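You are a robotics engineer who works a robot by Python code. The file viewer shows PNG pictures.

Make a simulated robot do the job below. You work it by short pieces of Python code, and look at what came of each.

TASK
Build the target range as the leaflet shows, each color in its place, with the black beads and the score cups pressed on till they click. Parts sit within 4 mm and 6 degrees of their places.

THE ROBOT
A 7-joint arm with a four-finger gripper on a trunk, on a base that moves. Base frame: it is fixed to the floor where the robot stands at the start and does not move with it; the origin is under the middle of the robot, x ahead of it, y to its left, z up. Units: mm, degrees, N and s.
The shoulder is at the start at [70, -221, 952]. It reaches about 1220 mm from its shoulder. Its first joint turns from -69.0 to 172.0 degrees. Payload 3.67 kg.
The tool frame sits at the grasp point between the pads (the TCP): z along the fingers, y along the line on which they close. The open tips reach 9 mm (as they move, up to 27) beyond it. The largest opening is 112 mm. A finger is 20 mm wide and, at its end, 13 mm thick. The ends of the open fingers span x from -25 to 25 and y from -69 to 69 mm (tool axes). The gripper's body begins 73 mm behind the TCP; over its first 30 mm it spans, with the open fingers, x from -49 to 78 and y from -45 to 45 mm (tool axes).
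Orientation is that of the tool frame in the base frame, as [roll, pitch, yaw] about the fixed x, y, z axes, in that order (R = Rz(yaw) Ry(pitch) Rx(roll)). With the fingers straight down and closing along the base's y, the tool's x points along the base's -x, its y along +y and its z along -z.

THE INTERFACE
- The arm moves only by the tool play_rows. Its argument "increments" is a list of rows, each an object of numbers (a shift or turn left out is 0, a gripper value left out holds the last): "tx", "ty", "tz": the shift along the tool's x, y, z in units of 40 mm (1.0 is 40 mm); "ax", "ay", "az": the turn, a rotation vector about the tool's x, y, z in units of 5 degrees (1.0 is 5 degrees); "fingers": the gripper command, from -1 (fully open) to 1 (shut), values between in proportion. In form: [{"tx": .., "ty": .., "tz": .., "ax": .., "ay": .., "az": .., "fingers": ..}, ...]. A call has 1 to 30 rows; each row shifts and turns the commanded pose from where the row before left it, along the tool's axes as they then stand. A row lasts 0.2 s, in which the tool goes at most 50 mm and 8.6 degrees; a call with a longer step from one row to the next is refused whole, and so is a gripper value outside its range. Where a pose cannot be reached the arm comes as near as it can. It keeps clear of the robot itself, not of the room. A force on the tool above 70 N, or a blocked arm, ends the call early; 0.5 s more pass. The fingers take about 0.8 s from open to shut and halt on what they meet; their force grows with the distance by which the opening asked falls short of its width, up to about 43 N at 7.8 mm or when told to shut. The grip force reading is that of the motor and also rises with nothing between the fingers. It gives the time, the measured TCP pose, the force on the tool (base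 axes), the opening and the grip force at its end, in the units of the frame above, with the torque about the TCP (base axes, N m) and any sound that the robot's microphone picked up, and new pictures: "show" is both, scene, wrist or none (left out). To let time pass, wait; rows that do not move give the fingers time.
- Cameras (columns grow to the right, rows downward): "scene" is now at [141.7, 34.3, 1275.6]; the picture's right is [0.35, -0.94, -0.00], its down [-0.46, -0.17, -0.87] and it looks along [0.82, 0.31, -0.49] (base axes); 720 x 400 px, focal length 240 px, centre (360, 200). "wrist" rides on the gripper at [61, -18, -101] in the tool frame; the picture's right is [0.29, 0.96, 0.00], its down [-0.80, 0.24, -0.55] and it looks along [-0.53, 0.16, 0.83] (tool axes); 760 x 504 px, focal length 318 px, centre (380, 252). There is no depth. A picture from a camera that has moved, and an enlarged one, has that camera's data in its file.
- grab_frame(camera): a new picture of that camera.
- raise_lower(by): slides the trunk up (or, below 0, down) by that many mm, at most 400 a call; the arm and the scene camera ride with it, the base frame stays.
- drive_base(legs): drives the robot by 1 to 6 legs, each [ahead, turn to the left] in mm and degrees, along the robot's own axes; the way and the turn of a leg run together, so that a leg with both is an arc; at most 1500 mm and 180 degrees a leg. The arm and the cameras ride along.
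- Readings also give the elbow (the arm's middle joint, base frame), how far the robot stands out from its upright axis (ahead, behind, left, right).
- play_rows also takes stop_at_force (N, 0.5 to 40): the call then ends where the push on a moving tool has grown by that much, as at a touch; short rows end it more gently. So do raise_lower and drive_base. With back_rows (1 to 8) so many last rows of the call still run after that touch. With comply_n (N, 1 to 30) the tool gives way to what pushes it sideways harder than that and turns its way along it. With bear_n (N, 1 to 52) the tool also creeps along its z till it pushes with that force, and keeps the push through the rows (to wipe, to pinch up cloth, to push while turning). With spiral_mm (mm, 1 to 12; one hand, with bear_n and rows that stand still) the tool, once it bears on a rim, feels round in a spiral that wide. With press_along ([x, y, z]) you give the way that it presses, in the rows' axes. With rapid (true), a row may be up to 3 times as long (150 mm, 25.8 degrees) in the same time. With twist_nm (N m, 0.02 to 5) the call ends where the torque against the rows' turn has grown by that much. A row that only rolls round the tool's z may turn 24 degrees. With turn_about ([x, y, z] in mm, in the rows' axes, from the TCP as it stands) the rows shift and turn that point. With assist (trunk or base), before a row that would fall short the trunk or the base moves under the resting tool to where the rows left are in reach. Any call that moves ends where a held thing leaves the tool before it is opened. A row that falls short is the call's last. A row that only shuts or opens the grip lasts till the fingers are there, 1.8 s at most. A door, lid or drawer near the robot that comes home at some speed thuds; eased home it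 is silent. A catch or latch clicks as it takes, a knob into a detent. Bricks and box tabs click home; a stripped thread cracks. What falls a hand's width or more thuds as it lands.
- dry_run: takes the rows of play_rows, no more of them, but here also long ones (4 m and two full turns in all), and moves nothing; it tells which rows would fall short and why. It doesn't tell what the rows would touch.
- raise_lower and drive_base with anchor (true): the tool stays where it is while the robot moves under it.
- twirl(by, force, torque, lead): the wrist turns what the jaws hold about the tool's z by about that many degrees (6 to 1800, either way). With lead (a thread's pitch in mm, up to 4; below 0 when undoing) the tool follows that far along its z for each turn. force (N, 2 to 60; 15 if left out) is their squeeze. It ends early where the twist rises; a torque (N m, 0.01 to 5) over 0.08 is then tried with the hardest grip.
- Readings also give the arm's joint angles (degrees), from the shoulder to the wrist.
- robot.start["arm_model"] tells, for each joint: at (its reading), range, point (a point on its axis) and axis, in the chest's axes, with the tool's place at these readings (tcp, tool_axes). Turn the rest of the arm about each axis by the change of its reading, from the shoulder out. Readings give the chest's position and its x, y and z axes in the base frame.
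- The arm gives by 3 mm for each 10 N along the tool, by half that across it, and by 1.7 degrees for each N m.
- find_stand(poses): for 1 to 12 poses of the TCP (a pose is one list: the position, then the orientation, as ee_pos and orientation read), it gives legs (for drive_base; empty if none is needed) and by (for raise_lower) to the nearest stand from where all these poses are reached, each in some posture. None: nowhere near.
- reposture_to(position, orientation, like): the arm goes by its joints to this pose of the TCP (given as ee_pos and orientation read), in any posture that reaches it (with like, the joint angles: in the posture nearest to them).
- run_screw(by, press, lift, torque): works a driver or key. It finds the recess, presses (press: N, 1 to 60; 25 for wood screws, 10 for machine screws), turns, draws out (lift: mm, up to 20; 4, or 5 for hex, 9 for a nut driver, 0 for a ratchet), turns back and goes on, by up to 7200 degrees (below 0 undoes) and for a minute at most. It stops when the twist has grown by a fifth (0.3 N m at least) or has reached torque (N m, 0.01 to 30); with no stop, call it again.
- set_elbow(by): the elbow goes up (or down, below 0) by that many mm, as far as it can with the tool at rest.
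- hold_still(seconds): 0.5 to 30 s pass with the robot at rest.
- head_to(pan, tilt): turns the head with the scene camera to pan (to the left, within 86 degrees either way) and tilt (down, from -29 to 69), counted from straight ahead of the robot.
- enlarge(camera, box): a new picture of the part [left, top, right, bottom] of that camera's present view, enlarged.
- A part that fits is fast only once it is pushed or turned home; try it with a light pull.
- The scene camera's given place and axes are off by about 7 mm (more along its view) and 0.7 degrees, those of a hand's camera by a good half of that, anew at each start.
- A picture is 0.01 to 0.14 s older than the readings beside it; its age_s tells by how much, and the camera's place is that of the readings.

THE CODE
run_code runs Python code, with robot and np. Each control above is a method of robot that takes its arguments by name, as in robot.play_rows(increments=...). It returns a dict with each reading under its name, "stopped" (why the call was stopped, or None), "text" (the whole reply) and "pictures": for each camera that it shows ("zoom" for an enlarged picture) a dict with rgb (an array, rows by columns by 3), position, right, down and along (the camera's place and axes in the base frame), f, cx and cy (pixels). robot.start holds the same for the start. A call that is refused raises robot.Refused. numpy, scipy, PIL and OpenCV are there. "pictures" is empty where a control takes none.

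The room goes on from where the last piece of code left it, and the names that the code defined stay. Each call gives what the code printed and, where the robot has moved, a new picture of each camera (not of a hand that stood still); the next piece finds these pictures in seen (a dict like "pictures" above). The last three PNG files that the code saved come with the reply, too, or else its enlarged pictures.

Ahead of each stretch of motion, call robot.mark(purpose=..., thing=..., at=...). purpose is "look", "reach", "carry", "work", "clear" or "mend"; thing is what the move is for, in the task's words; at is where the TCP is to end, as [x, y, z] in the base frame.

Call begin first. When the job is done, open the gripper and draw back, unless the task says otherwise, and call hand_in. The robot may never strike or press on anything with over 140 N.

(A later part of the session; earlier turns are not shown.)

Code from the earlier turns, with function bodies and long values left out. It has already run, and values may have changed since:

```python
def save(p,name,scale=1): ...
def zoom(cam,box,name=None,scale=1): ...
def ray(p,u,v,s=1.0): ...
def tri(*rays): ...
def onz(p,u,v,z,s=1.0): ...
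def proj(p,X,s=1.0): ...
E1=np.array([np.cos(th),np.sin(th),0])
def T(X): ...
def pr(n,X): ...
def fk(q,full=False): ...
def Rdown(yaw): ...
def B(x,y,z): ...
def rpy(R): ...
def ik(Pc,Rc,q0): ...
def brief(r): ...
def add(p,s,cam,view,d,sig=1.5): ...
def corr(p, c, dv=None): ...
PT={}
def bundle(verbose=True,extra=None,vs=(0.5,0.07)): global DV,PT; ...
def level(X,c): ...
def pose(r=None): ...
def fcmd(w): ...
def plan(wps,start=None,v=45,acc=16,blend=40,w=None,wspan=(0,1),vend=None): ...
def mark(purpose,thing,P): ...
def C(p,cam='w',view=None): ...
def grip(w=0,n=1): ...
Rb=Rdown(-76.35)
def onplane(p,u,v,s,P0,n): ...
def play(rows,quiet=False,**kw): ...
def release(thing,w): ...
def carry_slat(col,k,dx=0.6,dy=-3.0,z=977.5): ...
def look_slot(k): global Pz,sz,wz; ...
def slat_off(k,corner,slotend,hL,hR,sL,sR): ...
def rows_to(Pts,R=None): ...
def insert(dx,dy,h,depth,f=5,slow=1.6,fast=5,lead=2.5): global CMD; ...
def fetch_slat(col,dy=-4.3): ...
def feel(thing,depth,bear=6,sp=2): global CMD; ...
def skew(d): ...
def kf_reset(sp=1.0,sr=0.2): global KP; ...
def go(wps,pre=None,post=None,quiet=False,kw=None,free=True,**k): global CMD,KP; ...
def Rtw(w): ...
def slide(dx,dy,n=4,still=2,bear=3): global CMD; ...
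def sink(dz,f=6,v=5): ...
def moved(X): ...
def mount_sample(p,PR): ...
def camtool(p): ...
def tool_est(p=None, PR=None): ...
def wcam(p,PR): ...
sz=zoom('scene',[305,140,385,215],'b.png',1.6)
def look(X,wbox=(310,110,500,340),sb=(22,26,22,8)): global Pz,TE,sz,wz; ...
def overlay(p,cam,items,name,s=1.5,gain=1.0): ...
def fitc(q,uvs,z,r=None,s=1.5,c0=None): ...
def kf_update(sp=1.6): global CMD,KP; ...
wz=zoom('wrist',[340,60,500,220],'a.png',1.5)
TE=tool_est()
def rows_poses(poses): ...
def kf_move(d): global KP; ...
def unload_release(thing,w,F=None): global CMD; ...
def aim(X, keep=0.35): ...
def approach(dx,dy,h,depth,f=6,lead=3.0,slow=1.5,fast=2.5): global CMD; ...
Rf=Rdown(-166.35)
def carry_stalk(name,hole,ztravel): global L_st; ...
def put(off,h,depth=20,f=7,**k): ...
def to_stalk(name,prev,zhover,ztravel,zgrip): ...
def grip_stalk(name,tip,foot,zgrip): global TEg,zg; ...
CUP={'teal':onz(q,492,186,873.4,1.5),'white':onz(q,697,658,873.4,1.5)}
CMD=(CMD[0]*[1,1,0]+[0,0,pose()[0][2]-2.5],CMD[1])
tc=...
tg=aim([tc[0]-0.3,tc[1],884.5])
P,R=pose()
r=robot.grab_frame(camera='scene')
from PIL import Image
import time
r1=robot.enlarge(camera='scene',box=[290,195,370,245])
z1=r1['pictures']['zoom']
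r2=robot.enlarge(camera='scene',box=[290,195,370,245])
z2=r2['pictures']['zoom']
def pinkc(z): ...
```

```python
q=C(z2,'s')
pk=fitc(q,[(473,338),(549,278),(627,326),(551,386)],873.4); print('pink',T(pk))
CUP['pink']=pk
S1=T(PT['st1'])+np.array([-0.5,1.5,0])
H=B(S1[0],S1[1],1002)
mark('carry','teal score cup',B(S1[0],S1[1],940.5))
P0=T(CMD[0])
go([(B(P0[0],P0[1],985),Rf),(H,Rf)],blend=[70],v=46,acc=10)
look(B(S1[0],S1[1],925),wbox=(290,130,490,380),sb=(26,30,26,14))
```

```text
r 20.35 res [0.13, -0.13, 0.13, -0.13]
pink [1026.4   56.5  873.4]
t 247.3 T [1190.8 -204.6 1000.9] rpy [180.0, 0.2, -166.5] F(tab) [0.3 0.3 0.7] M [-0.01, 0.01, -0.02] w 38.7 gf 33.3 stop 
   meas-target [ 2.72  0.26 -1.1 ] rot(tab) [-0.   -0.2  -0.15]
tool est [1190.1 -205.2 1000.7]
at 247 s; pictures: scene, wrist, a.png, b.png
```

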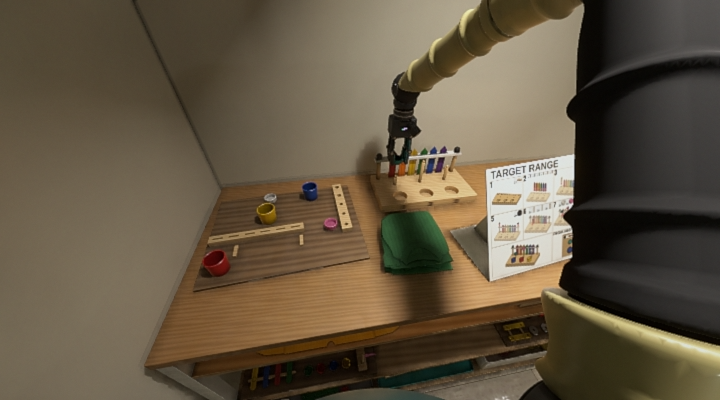

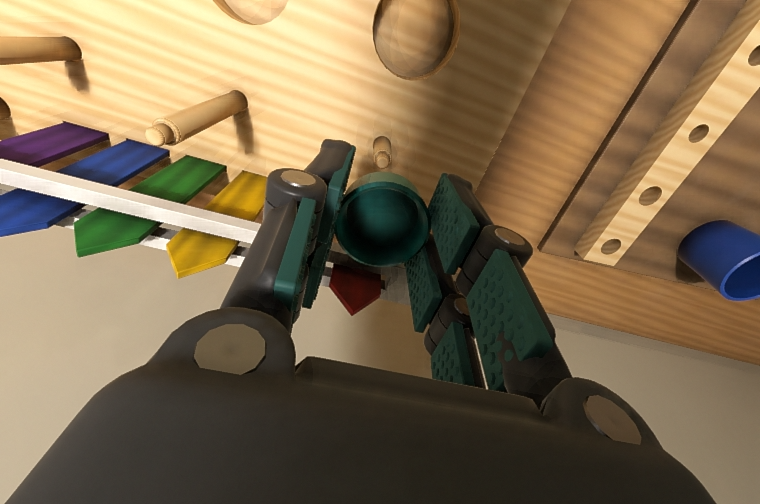

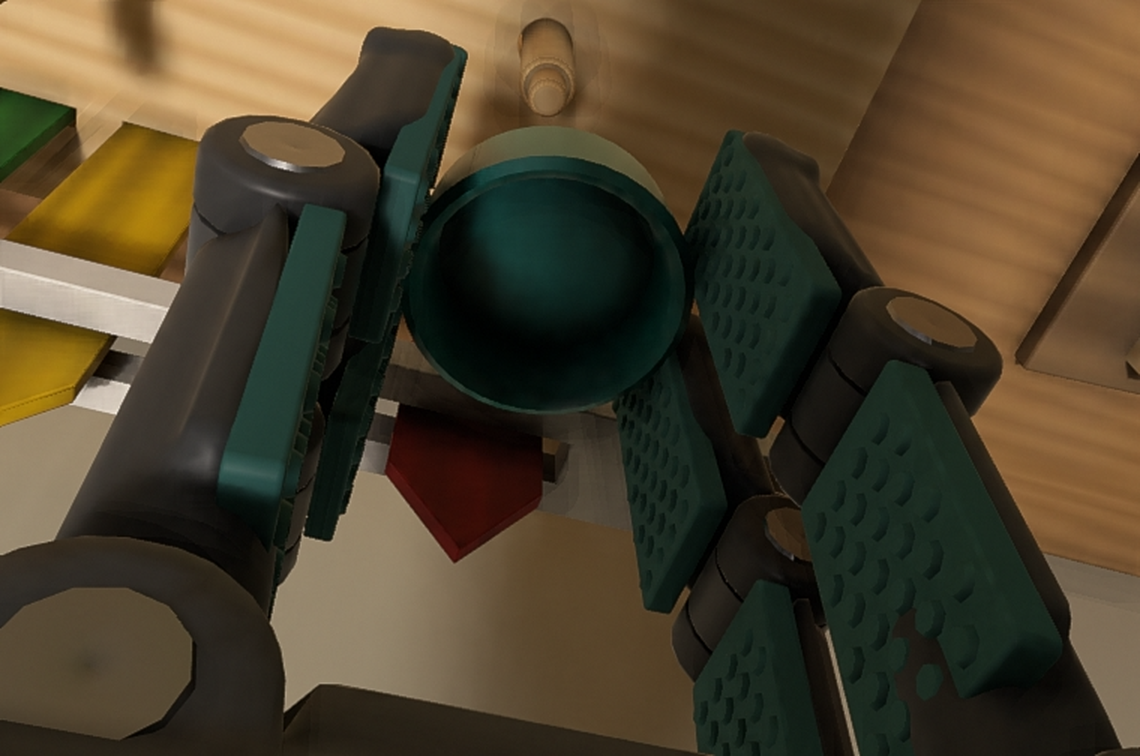

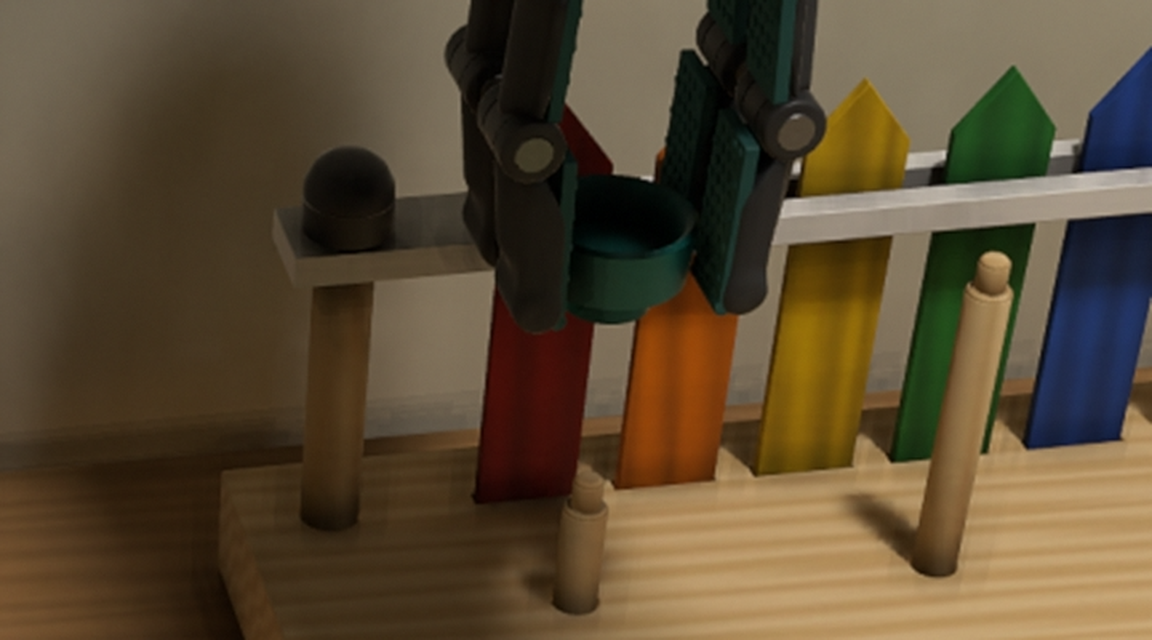

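```python
q=wcam(wz,TE)
cup=fitc(q,[(405,290),(550,155),(692,280),(545,413),(440,198),(660,200),(640,378),(445,372)],TE[0][2]-11.2); print('cup',T(cup),'rel',T(cup-TE[0]))
w2=zoom('wrist',(362,130,402,180),'a.png',1.5)
w3=zoom('wrist',(320,165,445,275),'b.png',1.5)
```

```text
r 19.83 res [-0.26, 0.12, -0.15, 0.57, 0.03, 0.17, -0.39, -0.08]
cup [1189.3 -205.3  989.5] rel [ -0.8  -0.2 -11.2]
at 247 s; pictures: a.png, b.png
```

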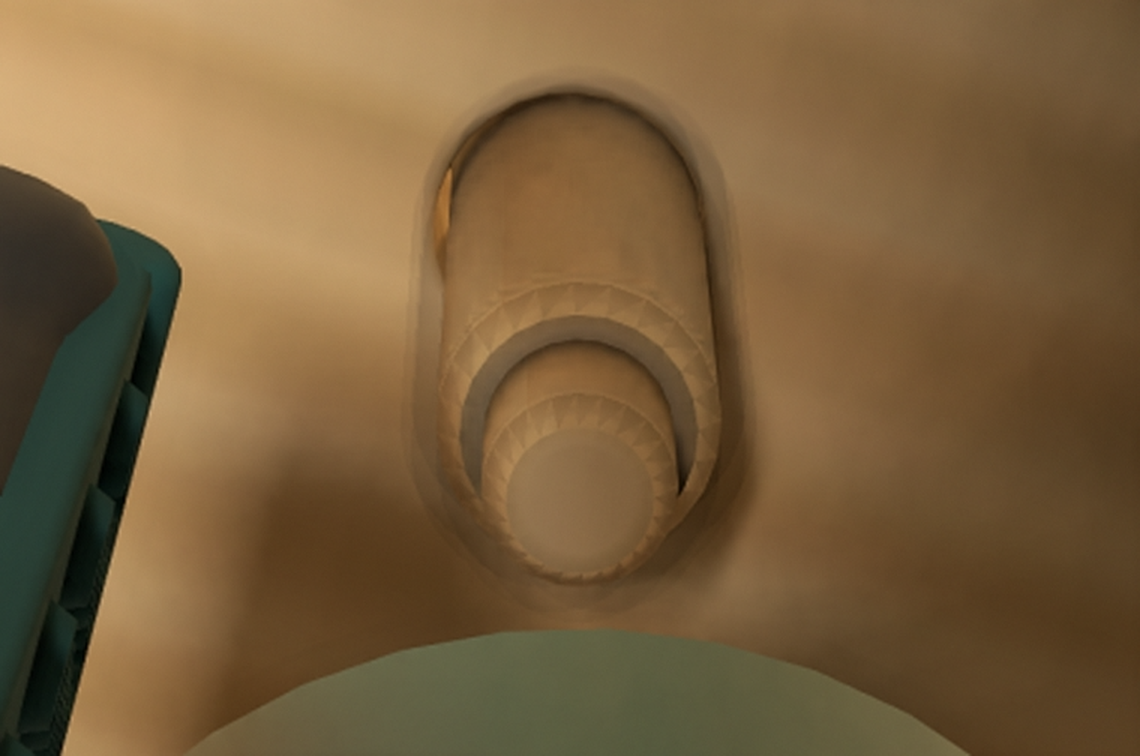

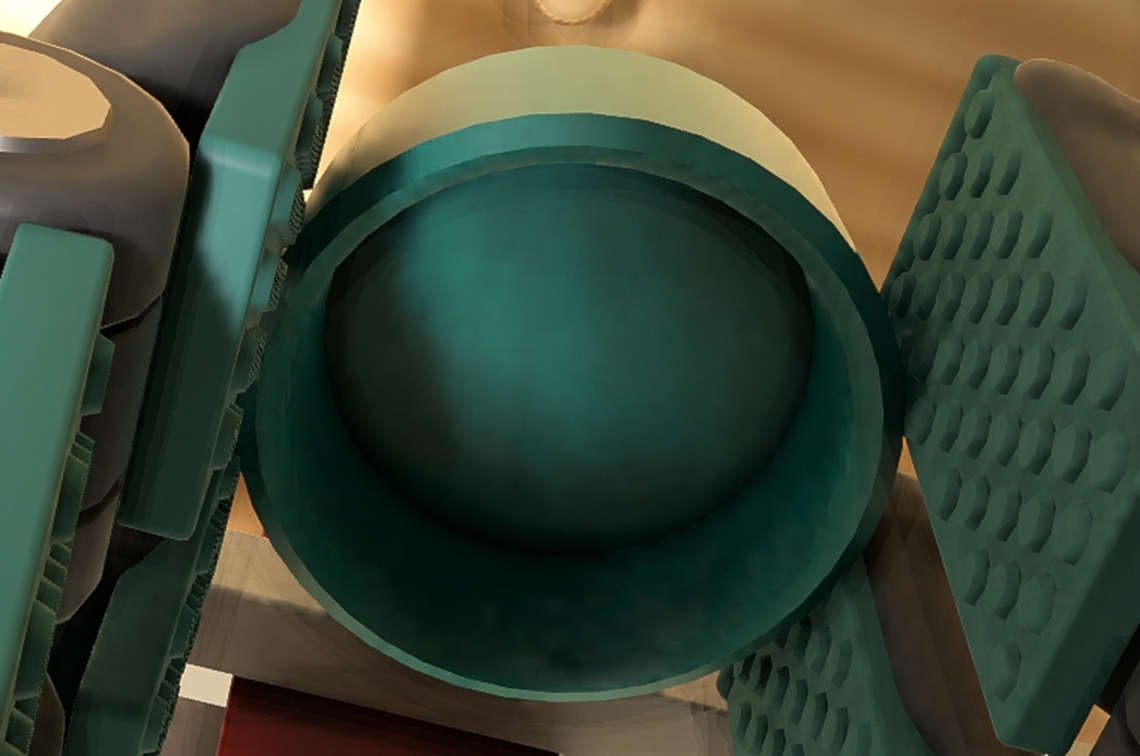

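```python
q2=wcam(w2,TE); q3=wcam(w3,TE)
tn=fitc(q2,[(506,500),(580,430),(654,500),(580,573)],913.3); print('tenon',T(tn))
ft=fitc(q2,[(577,93),(490,128),(665,132),(449,200),(703,205)],873.3); print('foot',T(ft))
sh=fitc(q2,[(461,440),(578,315),(697,440),(500,345),(660,347)],903.3); print('shoulder',T(sh))
for dz in (10.5,11.2,12,13):
    cup=fitc(q3,[(258,400),(575,146),(884,400),(570,695),(335,250),(800,232),(790,610),(330,602)],TE[0][2]-dz); print(dz,'cup',T(cup),'rel',T(cup-TE[0]))
fl=fitc(q3,[(325,330),(570,553),(813,330),(400,492),(740,487)],TE[0][2]-24); print('floor',T(fl))
qs=C(sz,'s')
print('scene tenon',T(onplane(qs,589,478,1.6,tn,E1)),'hub bottom front',T(onplane(qs,610,322,1.6,cup-E1*10,E1)))
```

```text
r 2.96 res [0.03, -0.03, 0.03, -0.03]
tenon [1187.9 -205.5  913.3]
   r 6.08 res [0.05, -0.03, -0.04, 0.0, 0.02]
foot [1188.1 -205.5  873.3]
   r 4.98 res [-0.01, 0.0, 0.01, 0.01, -0.01]
shoulder [1188.3 -205.4  903.3]
   r 18.83 res [-0.01, 0.14, 0.07, 0.06, -0.34, 0.13, -0.3, 0.24]
10.5 cup [1190.1 -205.2  990.2] rel [ -0.   -0.  -10.5]
   r 18.94 res [-0.01, 0.14, 0.07, 0.06, -0.34, 0.13, -0.3, 0.24]
11.2 cup [1190.5 -205.1  989.5] rel [  0.3   0.1 -11.2]
   r 19.07 res [-0.01, 0.15, 0.07, 0.06, -0.35, 0.13, -0.3, 0.24]
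12 cup [1190.9 -204.9  988.7] rel [  0.8   0.2 -12. ]
   r 19.24 res [-0.01, 0.15, 0.07, 0.06, -0.35, 0.13, -0.3, 0.25]
13 cup [1191.5 -204.8  987.7] rel [  1.3   0.4 -13. ]
   r 15.94 res [-0.02, 0.07, 0.05, -0.01, -0.1]
floor [1190.7 -205.1  976.7]
scene tenon [1187.9 -205.9  913.1] hub bottom front [1181.5 -204.   964.2]
at 247 s; pictures: none, as the robot has not moved
```

```python
d=put((2.4,0.4),50.2,depth=10,f=7,fast=3)
sz=zoom('scene',[378,158,422,188],'b.png',1.6)
```

```text
cmd shift [-1.4 -0.7]
t 251.6 T [1187.8 -204.3  940.5] rpy [180.0, 0.3, -166.5] F(tab) [ 0.5 -0.5  0.7] M [0.03, -0.02, 0.03] w 38.7 gf 33.6 stop stopped in row 18: the force on the tool changed by as much as was asked; the commanded pose now lies on the row's line, as far along as the tool got
   heard : snap
depth 10.0
at 252 s; pictures: scene, wrist, b.png
```

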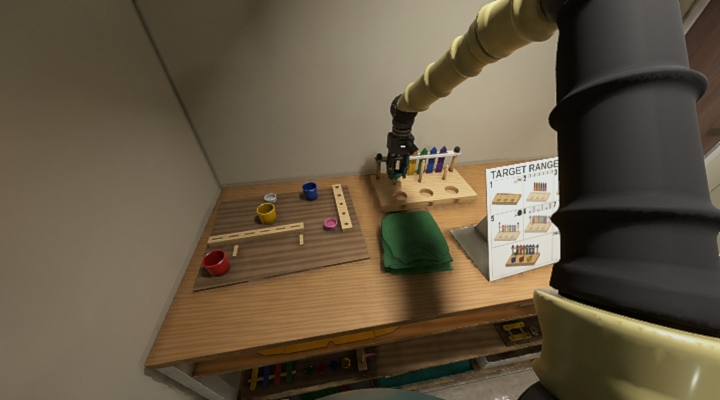

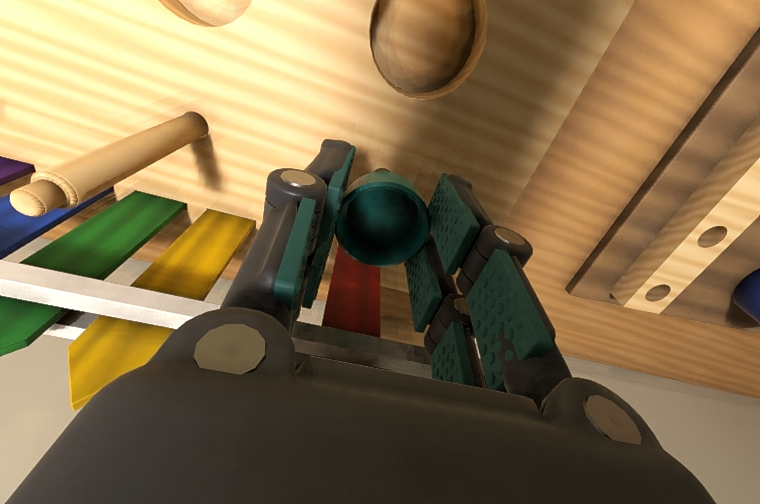

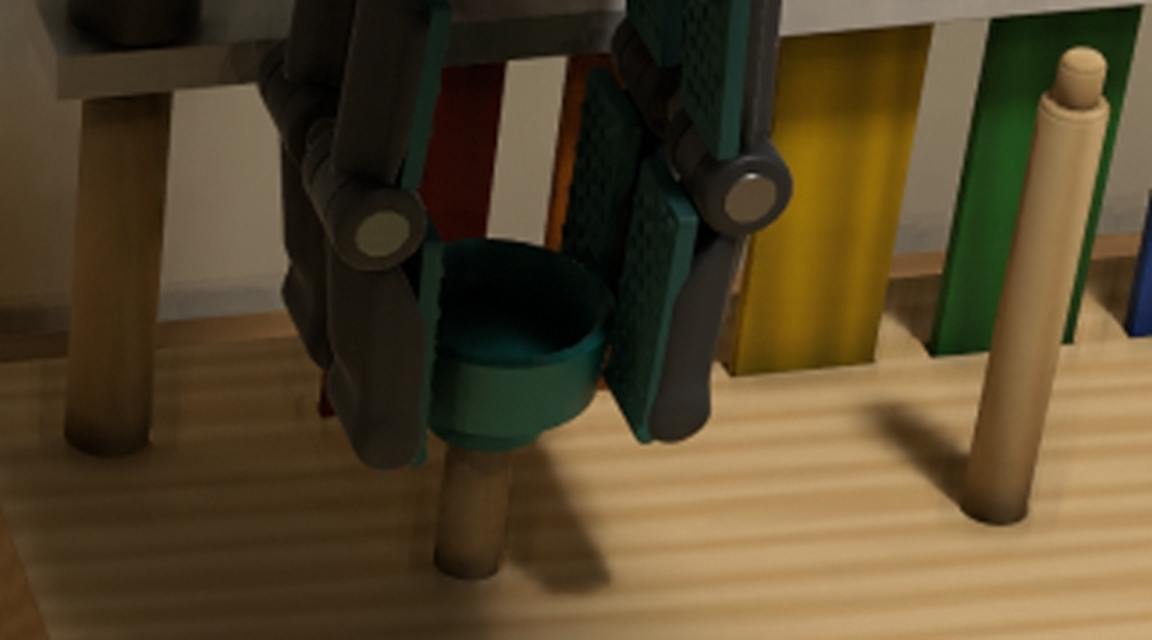

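```python
z2=zoom('scene',[310,200,366,240],'a.png',1.5)
print(z2['rgb'].shape)
q=C(z2,'s')
a=z2['rgb'].astype(int); m=(a[...,0]>a[...,1]+40)&(a[...,2]>a[...,1]+10); ys,xs=np.nonzero(m); print(xs.min()*1.5,xs.max()*1.5,ys.min()*1.5,ys.max()*1.5)
print(pr if False else '', [np.round(np.array(proj(q,CUP['pink']))*1.5)])
```

```text
(400, 720, 3)
334.5 525.0 270.0 426.0
 [array([431., 336.])]
at 252 s; pictures: a.png
```

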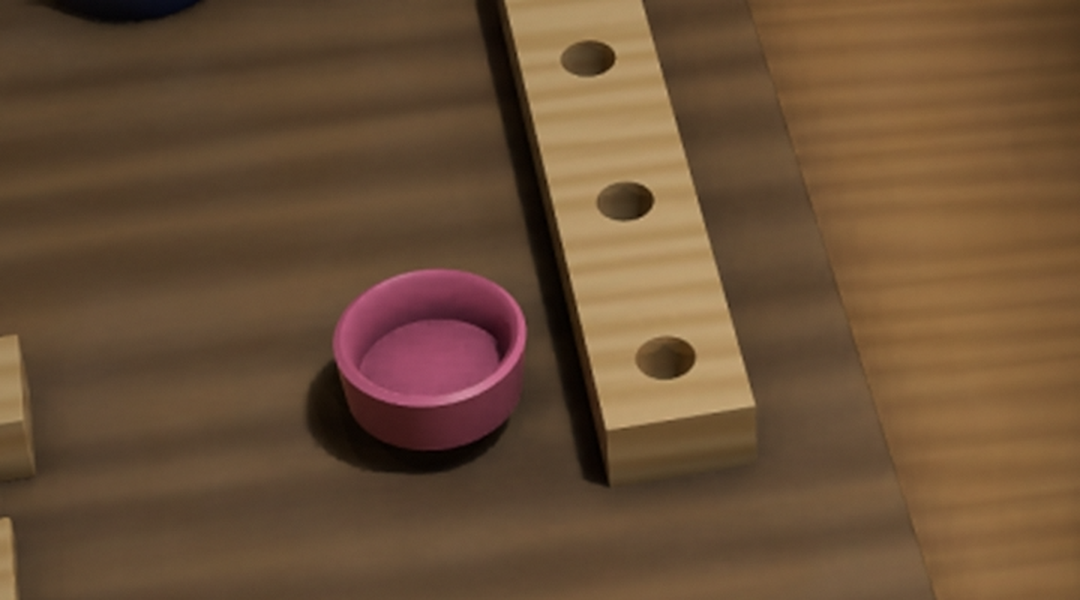

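```python
pk=fitc(q,[(334,344),(435,269),(527,330),(425,408)],873.4); print('pink',T(pk))
for uv in [(605,430),(555,220),(503,0),(755,405)]: print(T(onz(q,*uv,866.7,1.5)))
print(T(onz(q,18,335,866.7,1.5)))
```

```text
r 20.62 res [-0.1, 0.1, -0.1, 0.1]
pink [1026.    56.7  873.4]
[998.9  23.  866.7]
[1064.3   25.8  866.7]
[1142.5   29.2  866.7]
[1000.4   -9.2  866.7]
[1049.2  144.2  866.7]
at 252 s; pictures: none, as the robot has not moved
```

```python
CUP['pink']=pk
unload_release('teal score cup',55,F=0)
pkT=T(pk); P0=T(CMD[0])
mark('reach','pink score cup',B(pkT[0],pkT[1],884.5))
Rm=Rdown(-166.35+12)
go([(B(P0[0],P0[1],985),Rf),(B(1150,-145,985),Rm),(B(pkT[0],pkT[1]+1,960),Rb),(B(pkT[0],pkT[1]+1,912),Rb)],blend=[22,30,40],v=46,acc=10)
look(pk,wbox=(290,110,490,320),sb=(26,26,26,12))
```

```text
t 252.3 T [1186.  -204.1  940.3] rpy [180.0, 0.2, -166.5] F(tab) [ 0.4  0.  -0.5] M [0.0, -0.01, 0.01] w 54.6 gf 0.0 stop 
   mean force : [-0.04, 0.29, 1.23]
t 256.4 T [1025.1   58.3  914.4] rpy [-180.0, 0.0, -76.4] F(tab) [0.1 0.2 0.7] M [-0.01, 0.02, -0.01] w 54.6 gf 0.0 stop 
   meas-target [-0.96  0.69  2.4 ] rot(tab) [-0.   -0.   -0.05]
tool est [1024.9   57.1  913.6]
at 256 s; pictures: scene, wrist, a.png, b.png
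```

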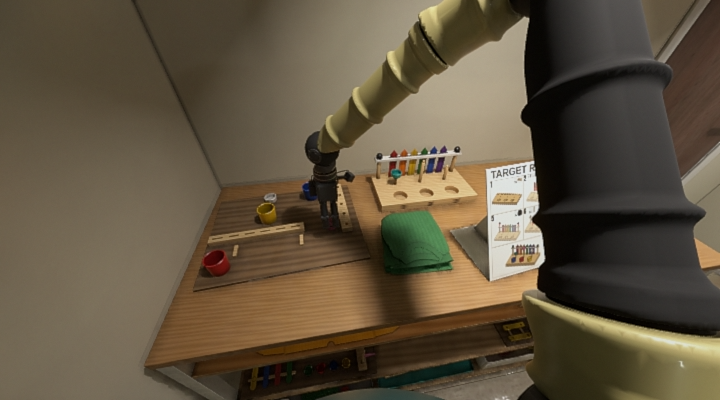

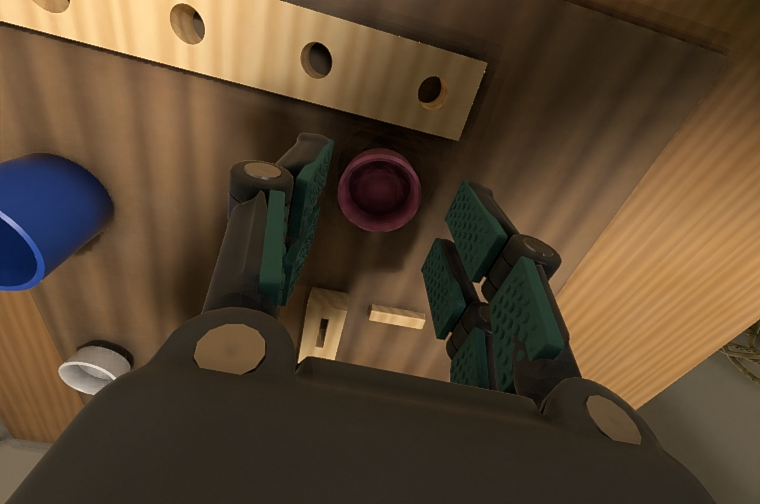

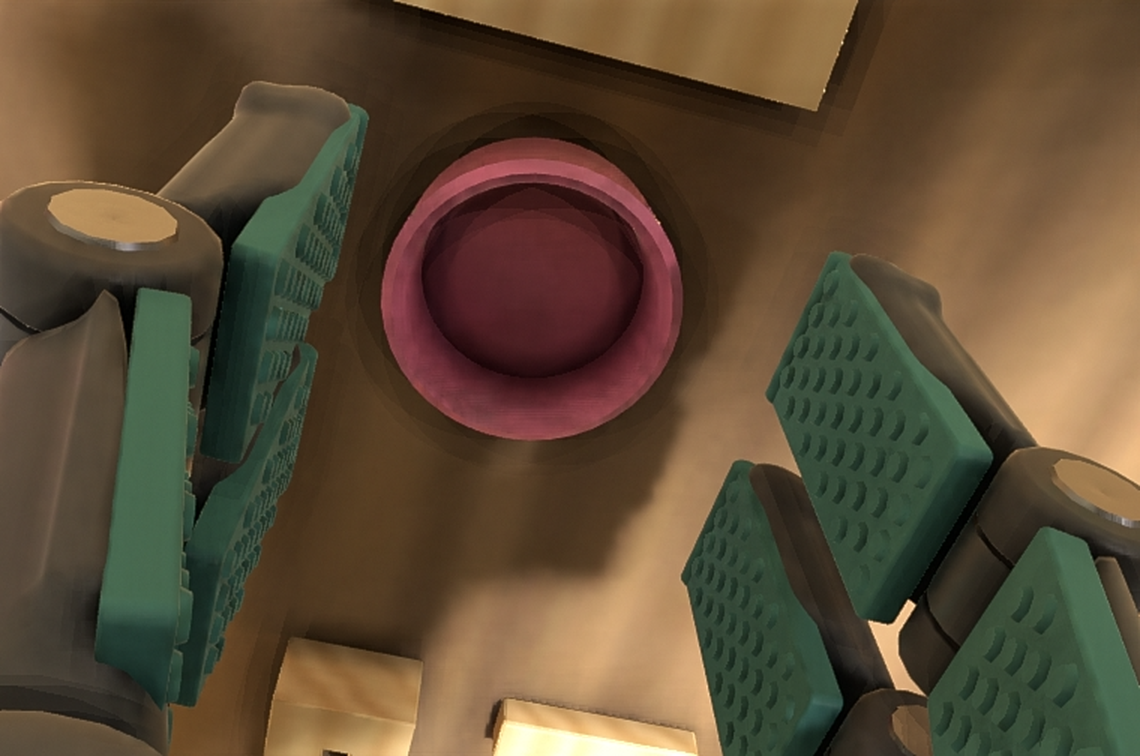

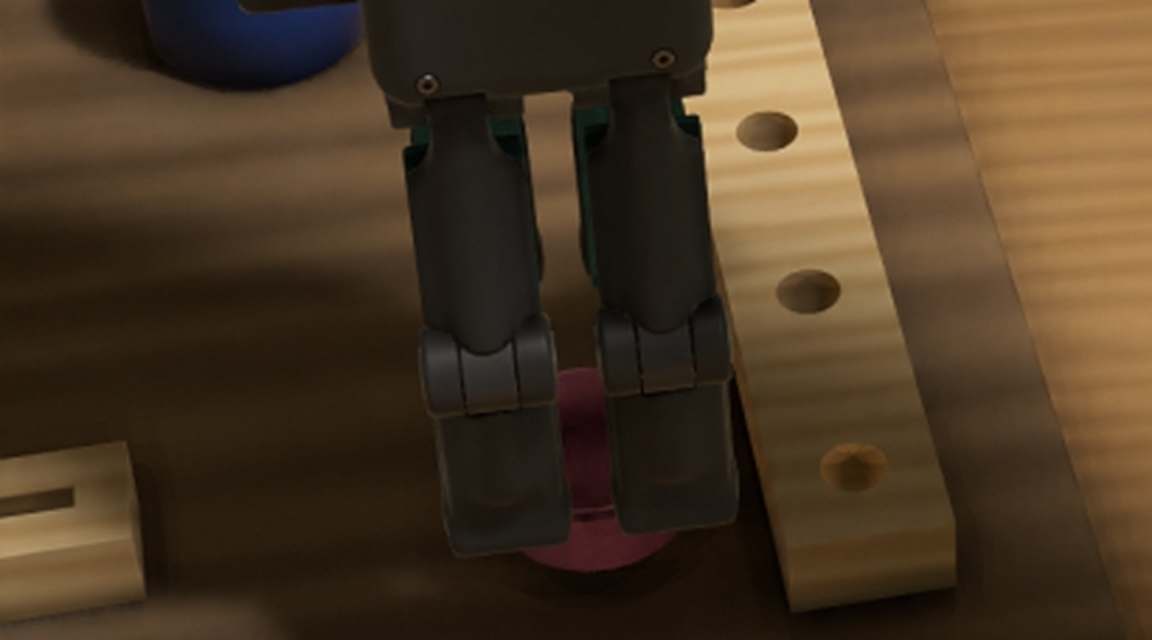

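```python
q=wcam(wz,TE)
pk2=fitc(q,[(392,297),(535,173),(671,300),(532,436)],873.4); print('pink',T(pk2)); print('rack',T(onz(q,818,110,866.7,1.5)),T(onz(q,400,2,866.7,1.5)))
assert np.linalg.norm((pk2-pk)[:2])<4
G=pk2.copy(); G[2]=884.5
go([(aim(G),Rb)],v=16,acc=7,post=grip(31))
look(pk,wbox=(320,165,445,275),sb=(26,26,26,12)); TEg=TE
```

```text
r 19.09 res [-0.13, 0.15, -0.13, 0.12]
pink [1026.7   56.3  873.4]
rack [998.5  21.6 866.7] [1052.9   24.2  866.7]
t 258.1 T [1027.5   58.5  883.4] rpy [179.9, 0.0, -76.5] F(tab) [0.3 0.  0.6] M [-0.01, 0.01, 0.02] w 38.7 gf 28.3 stop 
   meas-target [ 0.41  1.92 -0.99] rot(tab) [ 0.    0.1  -0.15]
tool est [1026.9   57.9  884.3]
at 258 s; pictures: scene, wrist, a.png, b.png
```

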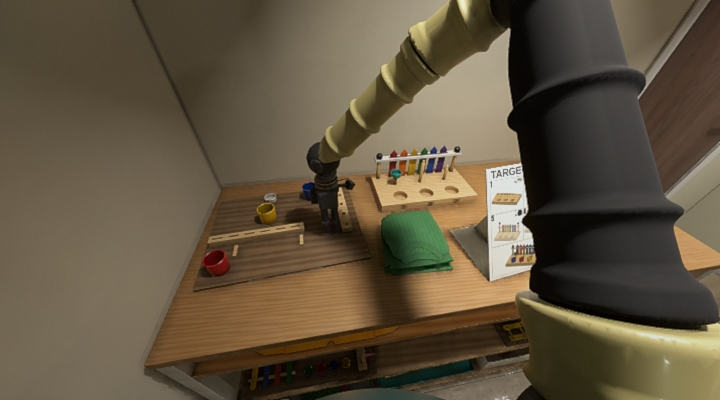

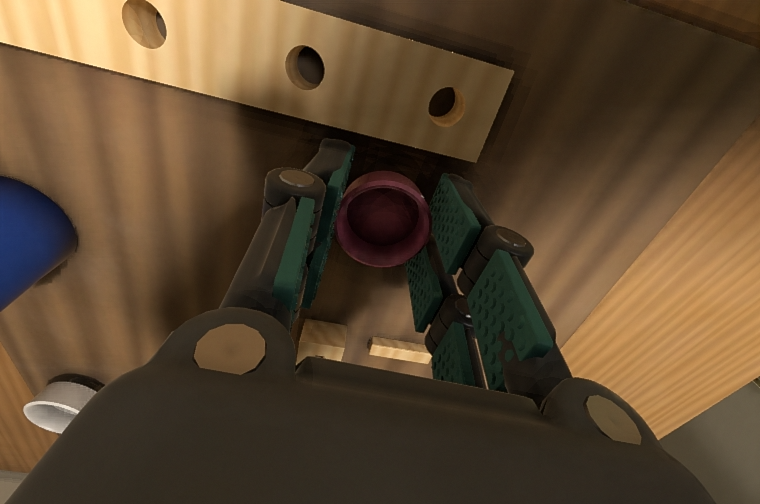

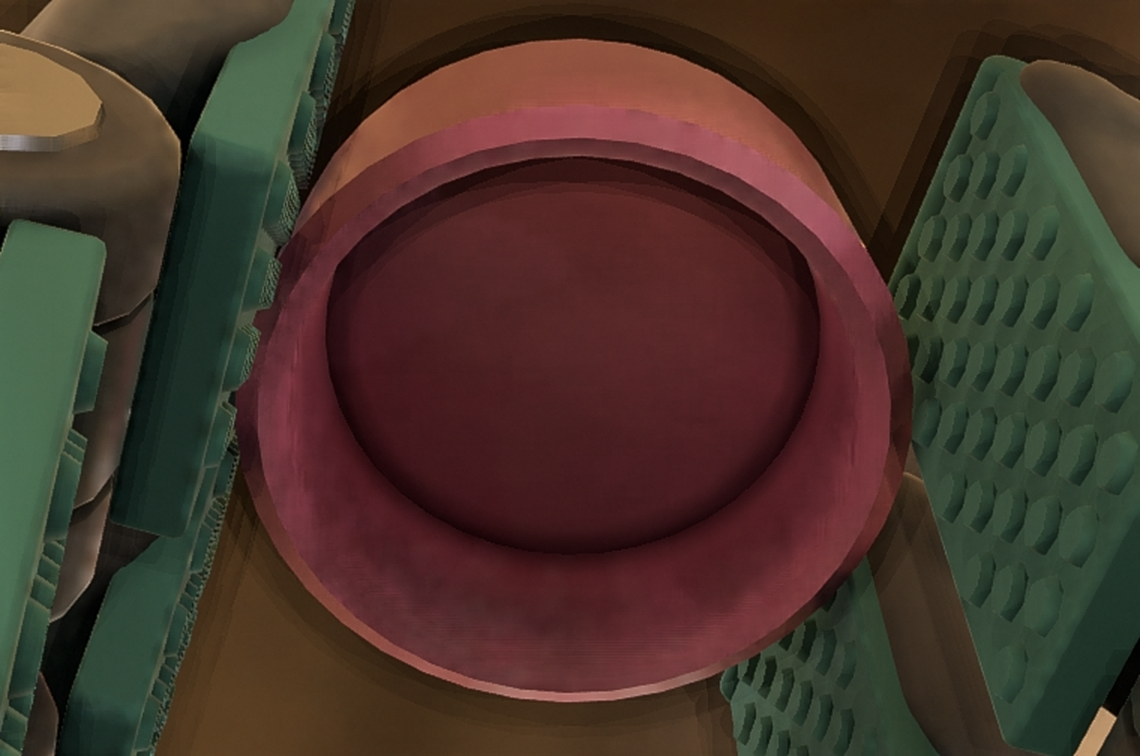

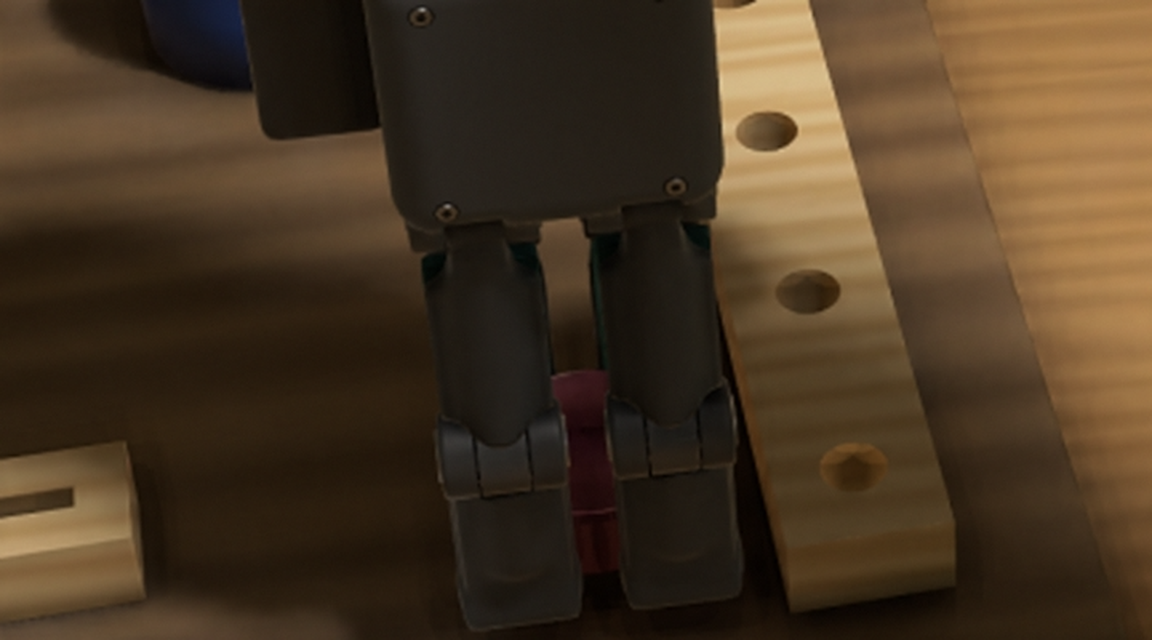

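```python
S2=T(PT['st2'])+np.array([-0.5,0.8,0]); P0=T(CMD[0])
mark('carry','pink score cup',B(S2[0],S2[1],995))
go([(B(P0[0],P0[1],975),Rb),(B(S2[0]-12,S2[1]+30,1059),Rdown(-166.35+7)),(B(S2[0],S2[1],1057),Rf)],blend=[55,15],v=46,acc=10)
look(B(S2[0],S2[1],980),wbox=(320,165,445,275),sb=(26,30,26,14))
w3=wz
w2=zoom('wrist',(362,115,402,180),'c.png',1.5)
```

```text
t 262.3 T [1187.5 -306.1 1056.4] rpy [-179.9, -0.2, -166.3] F(tab) [ 0.4 -0.8  0. ] M [0.0, -0.03, 0.03] w 38.7 gf 33.9 stop 
   meas-target [ 0.4  -0.55 -0.6 ] rot(tab) [-0.1   0.2   0.05]
tool est [1187.  -306.8 1056.5]
at 262 s; pictures: scene, wrist, a.png, b.png, c.png
```

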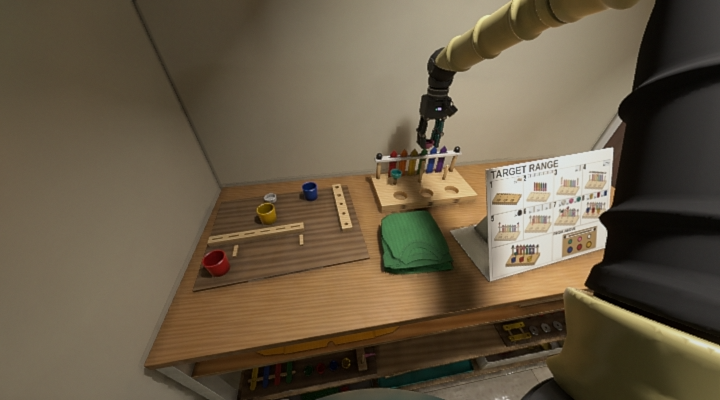

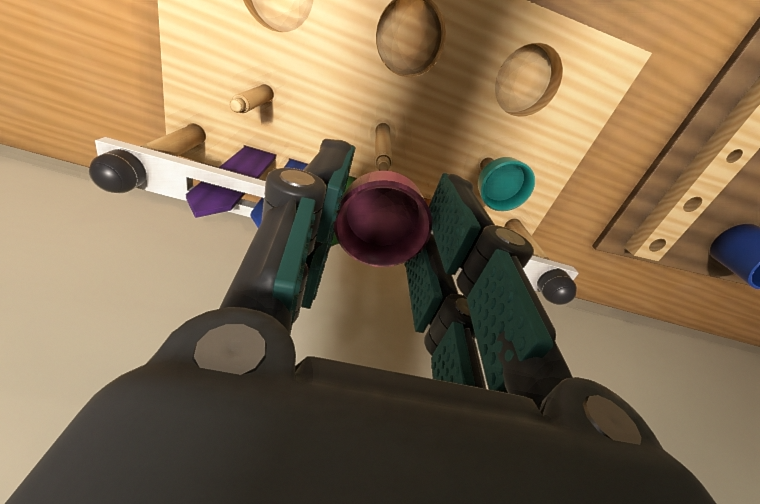

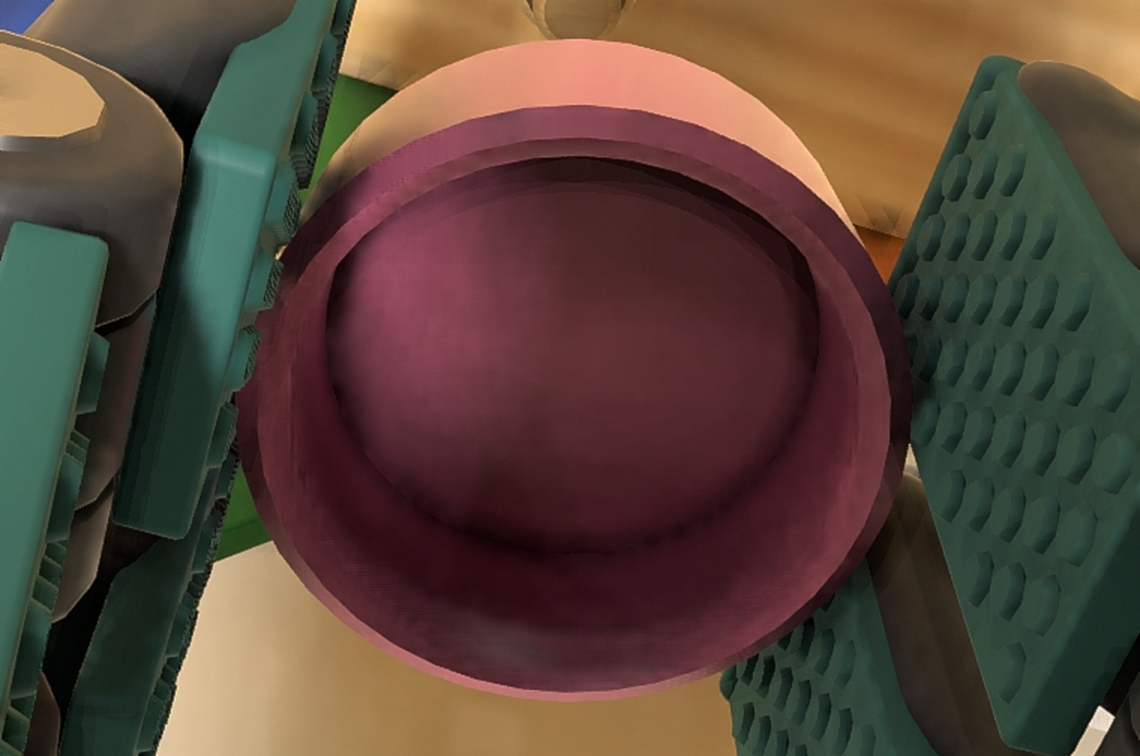

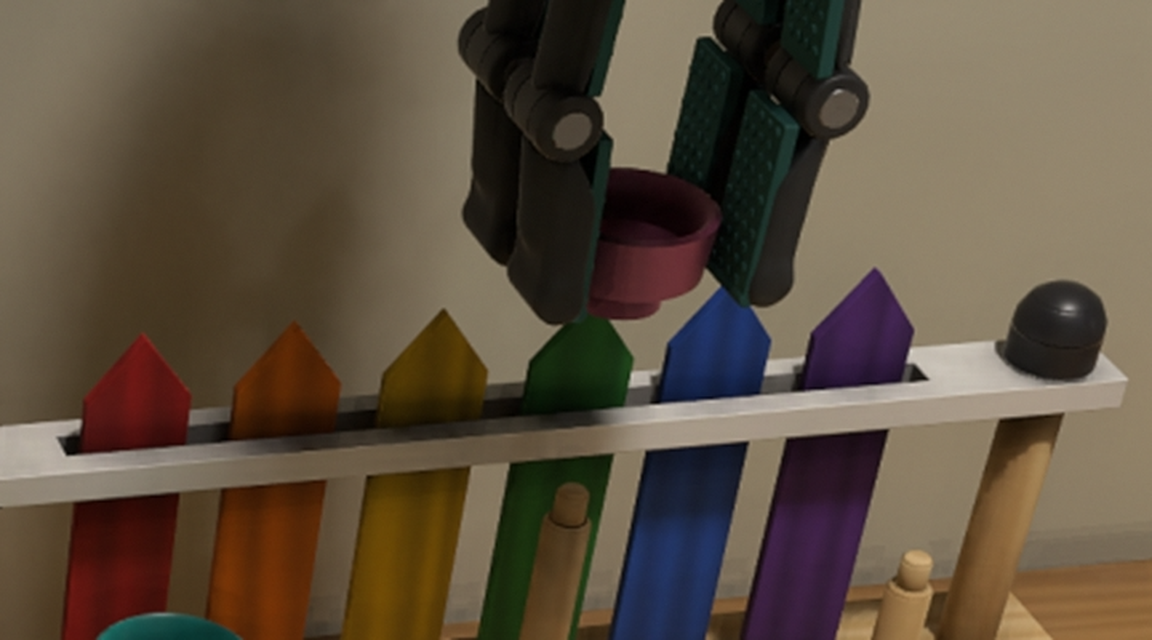

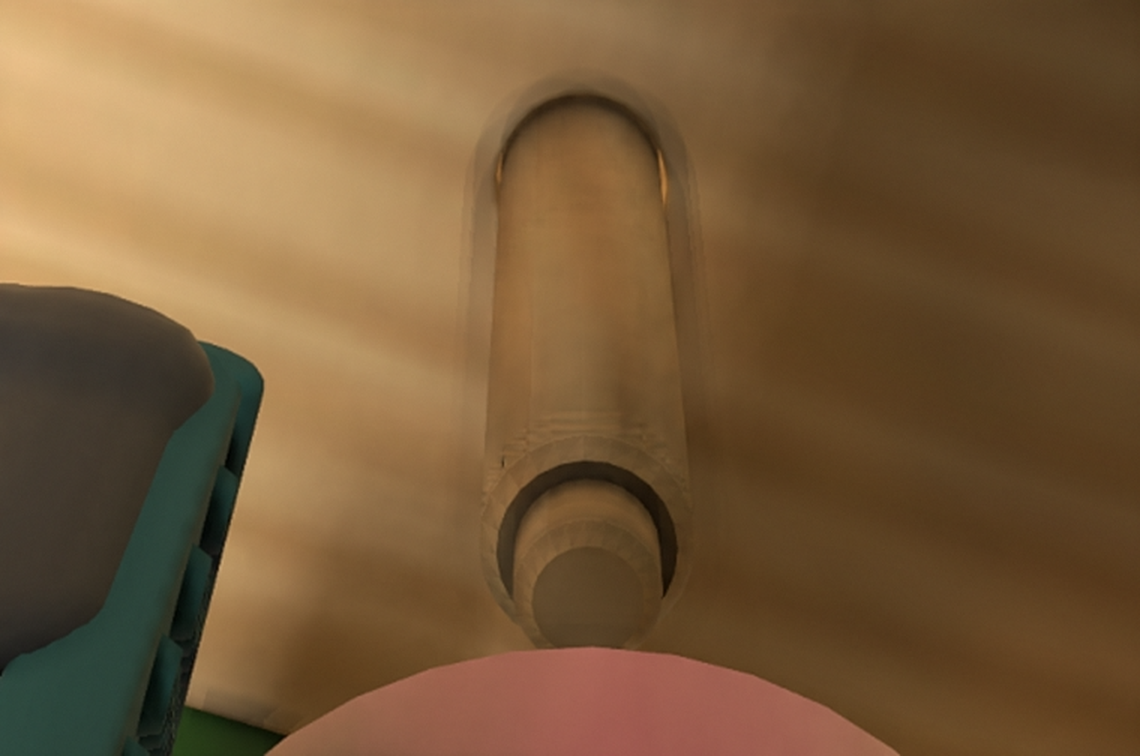

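```python
q2=wcam(w2,TE); q3=wcam(w3,TE)
tn=fitc(q2,[(532,598),(587,547),(645,598),(548,562),(627,562)],968.3); print('tenon',T(tn))
sh=fitc(q2,[(497,550),(586,461),(678,550),(522,490),(652,490)],958.3); print('shoulder',T(sh))
ft=fitc(q2,[(580,95),(503,160),(658,160),(528,115),(634,115)],873.3); print('foot',T(ft))
for dz in (10.,10.5,11.2):
    cup=fitc(q3,[(258,400),(580,138),(890,400),(570,693),(335,240),(812,232),(794,610),(330,598)],TE[0][2]-dz); print(dz,'cup',T(cup),'rel',T(cup-TE[0]))
qs=C(sz,'s')
print('scene tenon',T(onplane(qs,572,489,1.6,tn,E1)),'hub bottom front',T(onplane(qs,626,318,1.6,cup-E1*10,E1)))
```

```text
r 3.01 res [-0.02, -0.02, 0.02, 0.04, -0.02]
tenon [1186.4 -306.2  968.3]
   r 5.0 res [-0.0, 0.05, 0.03, -0.01, -0.05]
shoulder [1186.9 -306.   958.3]
   r 5.91 res [-0.04, -0.0, -0.02, 0.02, 0.04]
foot [1186.3 -306.2  873.3]
   r 18.88 res [-0.03, 0.08, 0.07, 0.0, -0.21, 0.08, -0.2, 0.21]
10.0 cup [1186.2 -306.9 1046.5] rel [ -0.8  -0.1 -10. ]
   r 18.96 res [-0.03, 0.08, 0.07, 0.0, -0.22, 0.09, -0.2, 0.21]
10.5 cup [1186.5 -306.9 1046. ] rel [ -0.5  -0.  -10.5]
   r 19.08 res [-0.03, 0.08, 0.07, 0.0, -0.22, 0.09, -0.2, 0.21]
11.2 cup [1186.9 -306.7 1045.3] rel [ -0.1   0.1 -11.2]
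scene tenon [1186.4 -305.7  968.9] hub bottom front [1176.9 -305.8 1021.7]
at 262 s; pictures: none, as the robot has not moved
```

```python
mark('work','pink score cup',B(1186.6,-306.1,995))
d=put((-0.1,-0.8),51.7,depth=10,f=7,fast=3)
sz=zoom('scene',[402,140,452,185],'b.png',1.6)
```

```text
cmd shift [-0.1  0. ]
t 266.4 T [1186.1 -306.3  994.8] rpy [-180.0, -0.1, -166.3] F(tab) [0.  0.1 1.8] M [0.11, -0.01, 0.02] w 38.7 gf 33.4 stop stopped in row 18: the force on the tool changed by as much as was asked; the commanded pose now lies on the row's line, as far along as the tool got
   heard : snap
depth 10.0
at 266 s; pictures: scene, wrist, b.png
```

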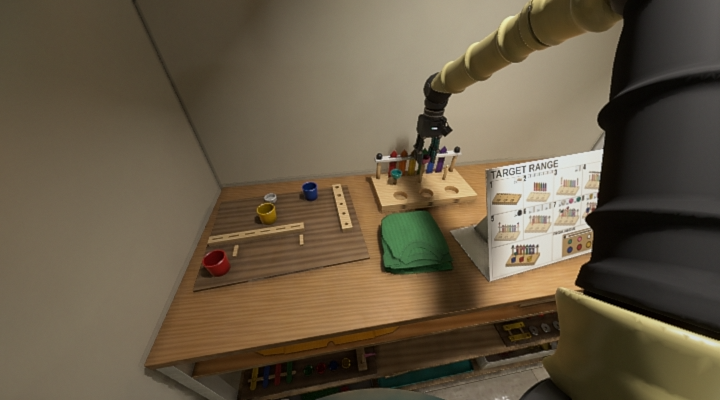

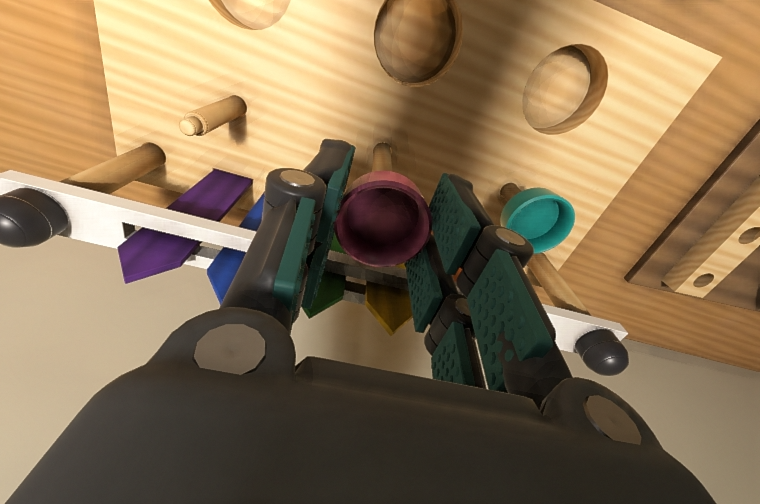

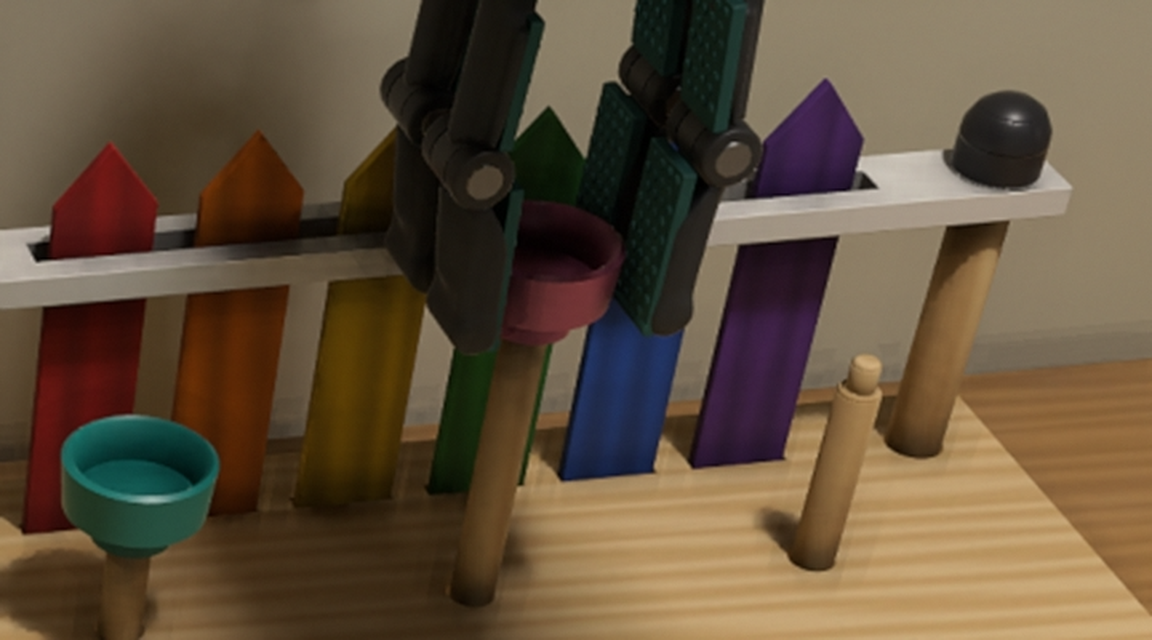

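```python
za=zoom('scene',[248,178,326,228],'a.png',1.6)
zb=zoom('scene',[190,240,250,282],'b.png',1.6)
q=C(za,'s')
for n,X in (('white',B(1193,258.5,873.4)),('blue',B(1195,113,901.6)),('yellow',B(1096,257,901.6))): print(n,np.round(np.array(proj(q,X))*1.6))
print('red',np.round(np.array(proj(C(zb,'s'),B(921,369,901.6)))*1.6))
```

```text
white [365. 243.]
blue [875. 104.]
yellow [307. 396.]
red [484. 281.]
at 266 s; pictures: a.png, b.png
```

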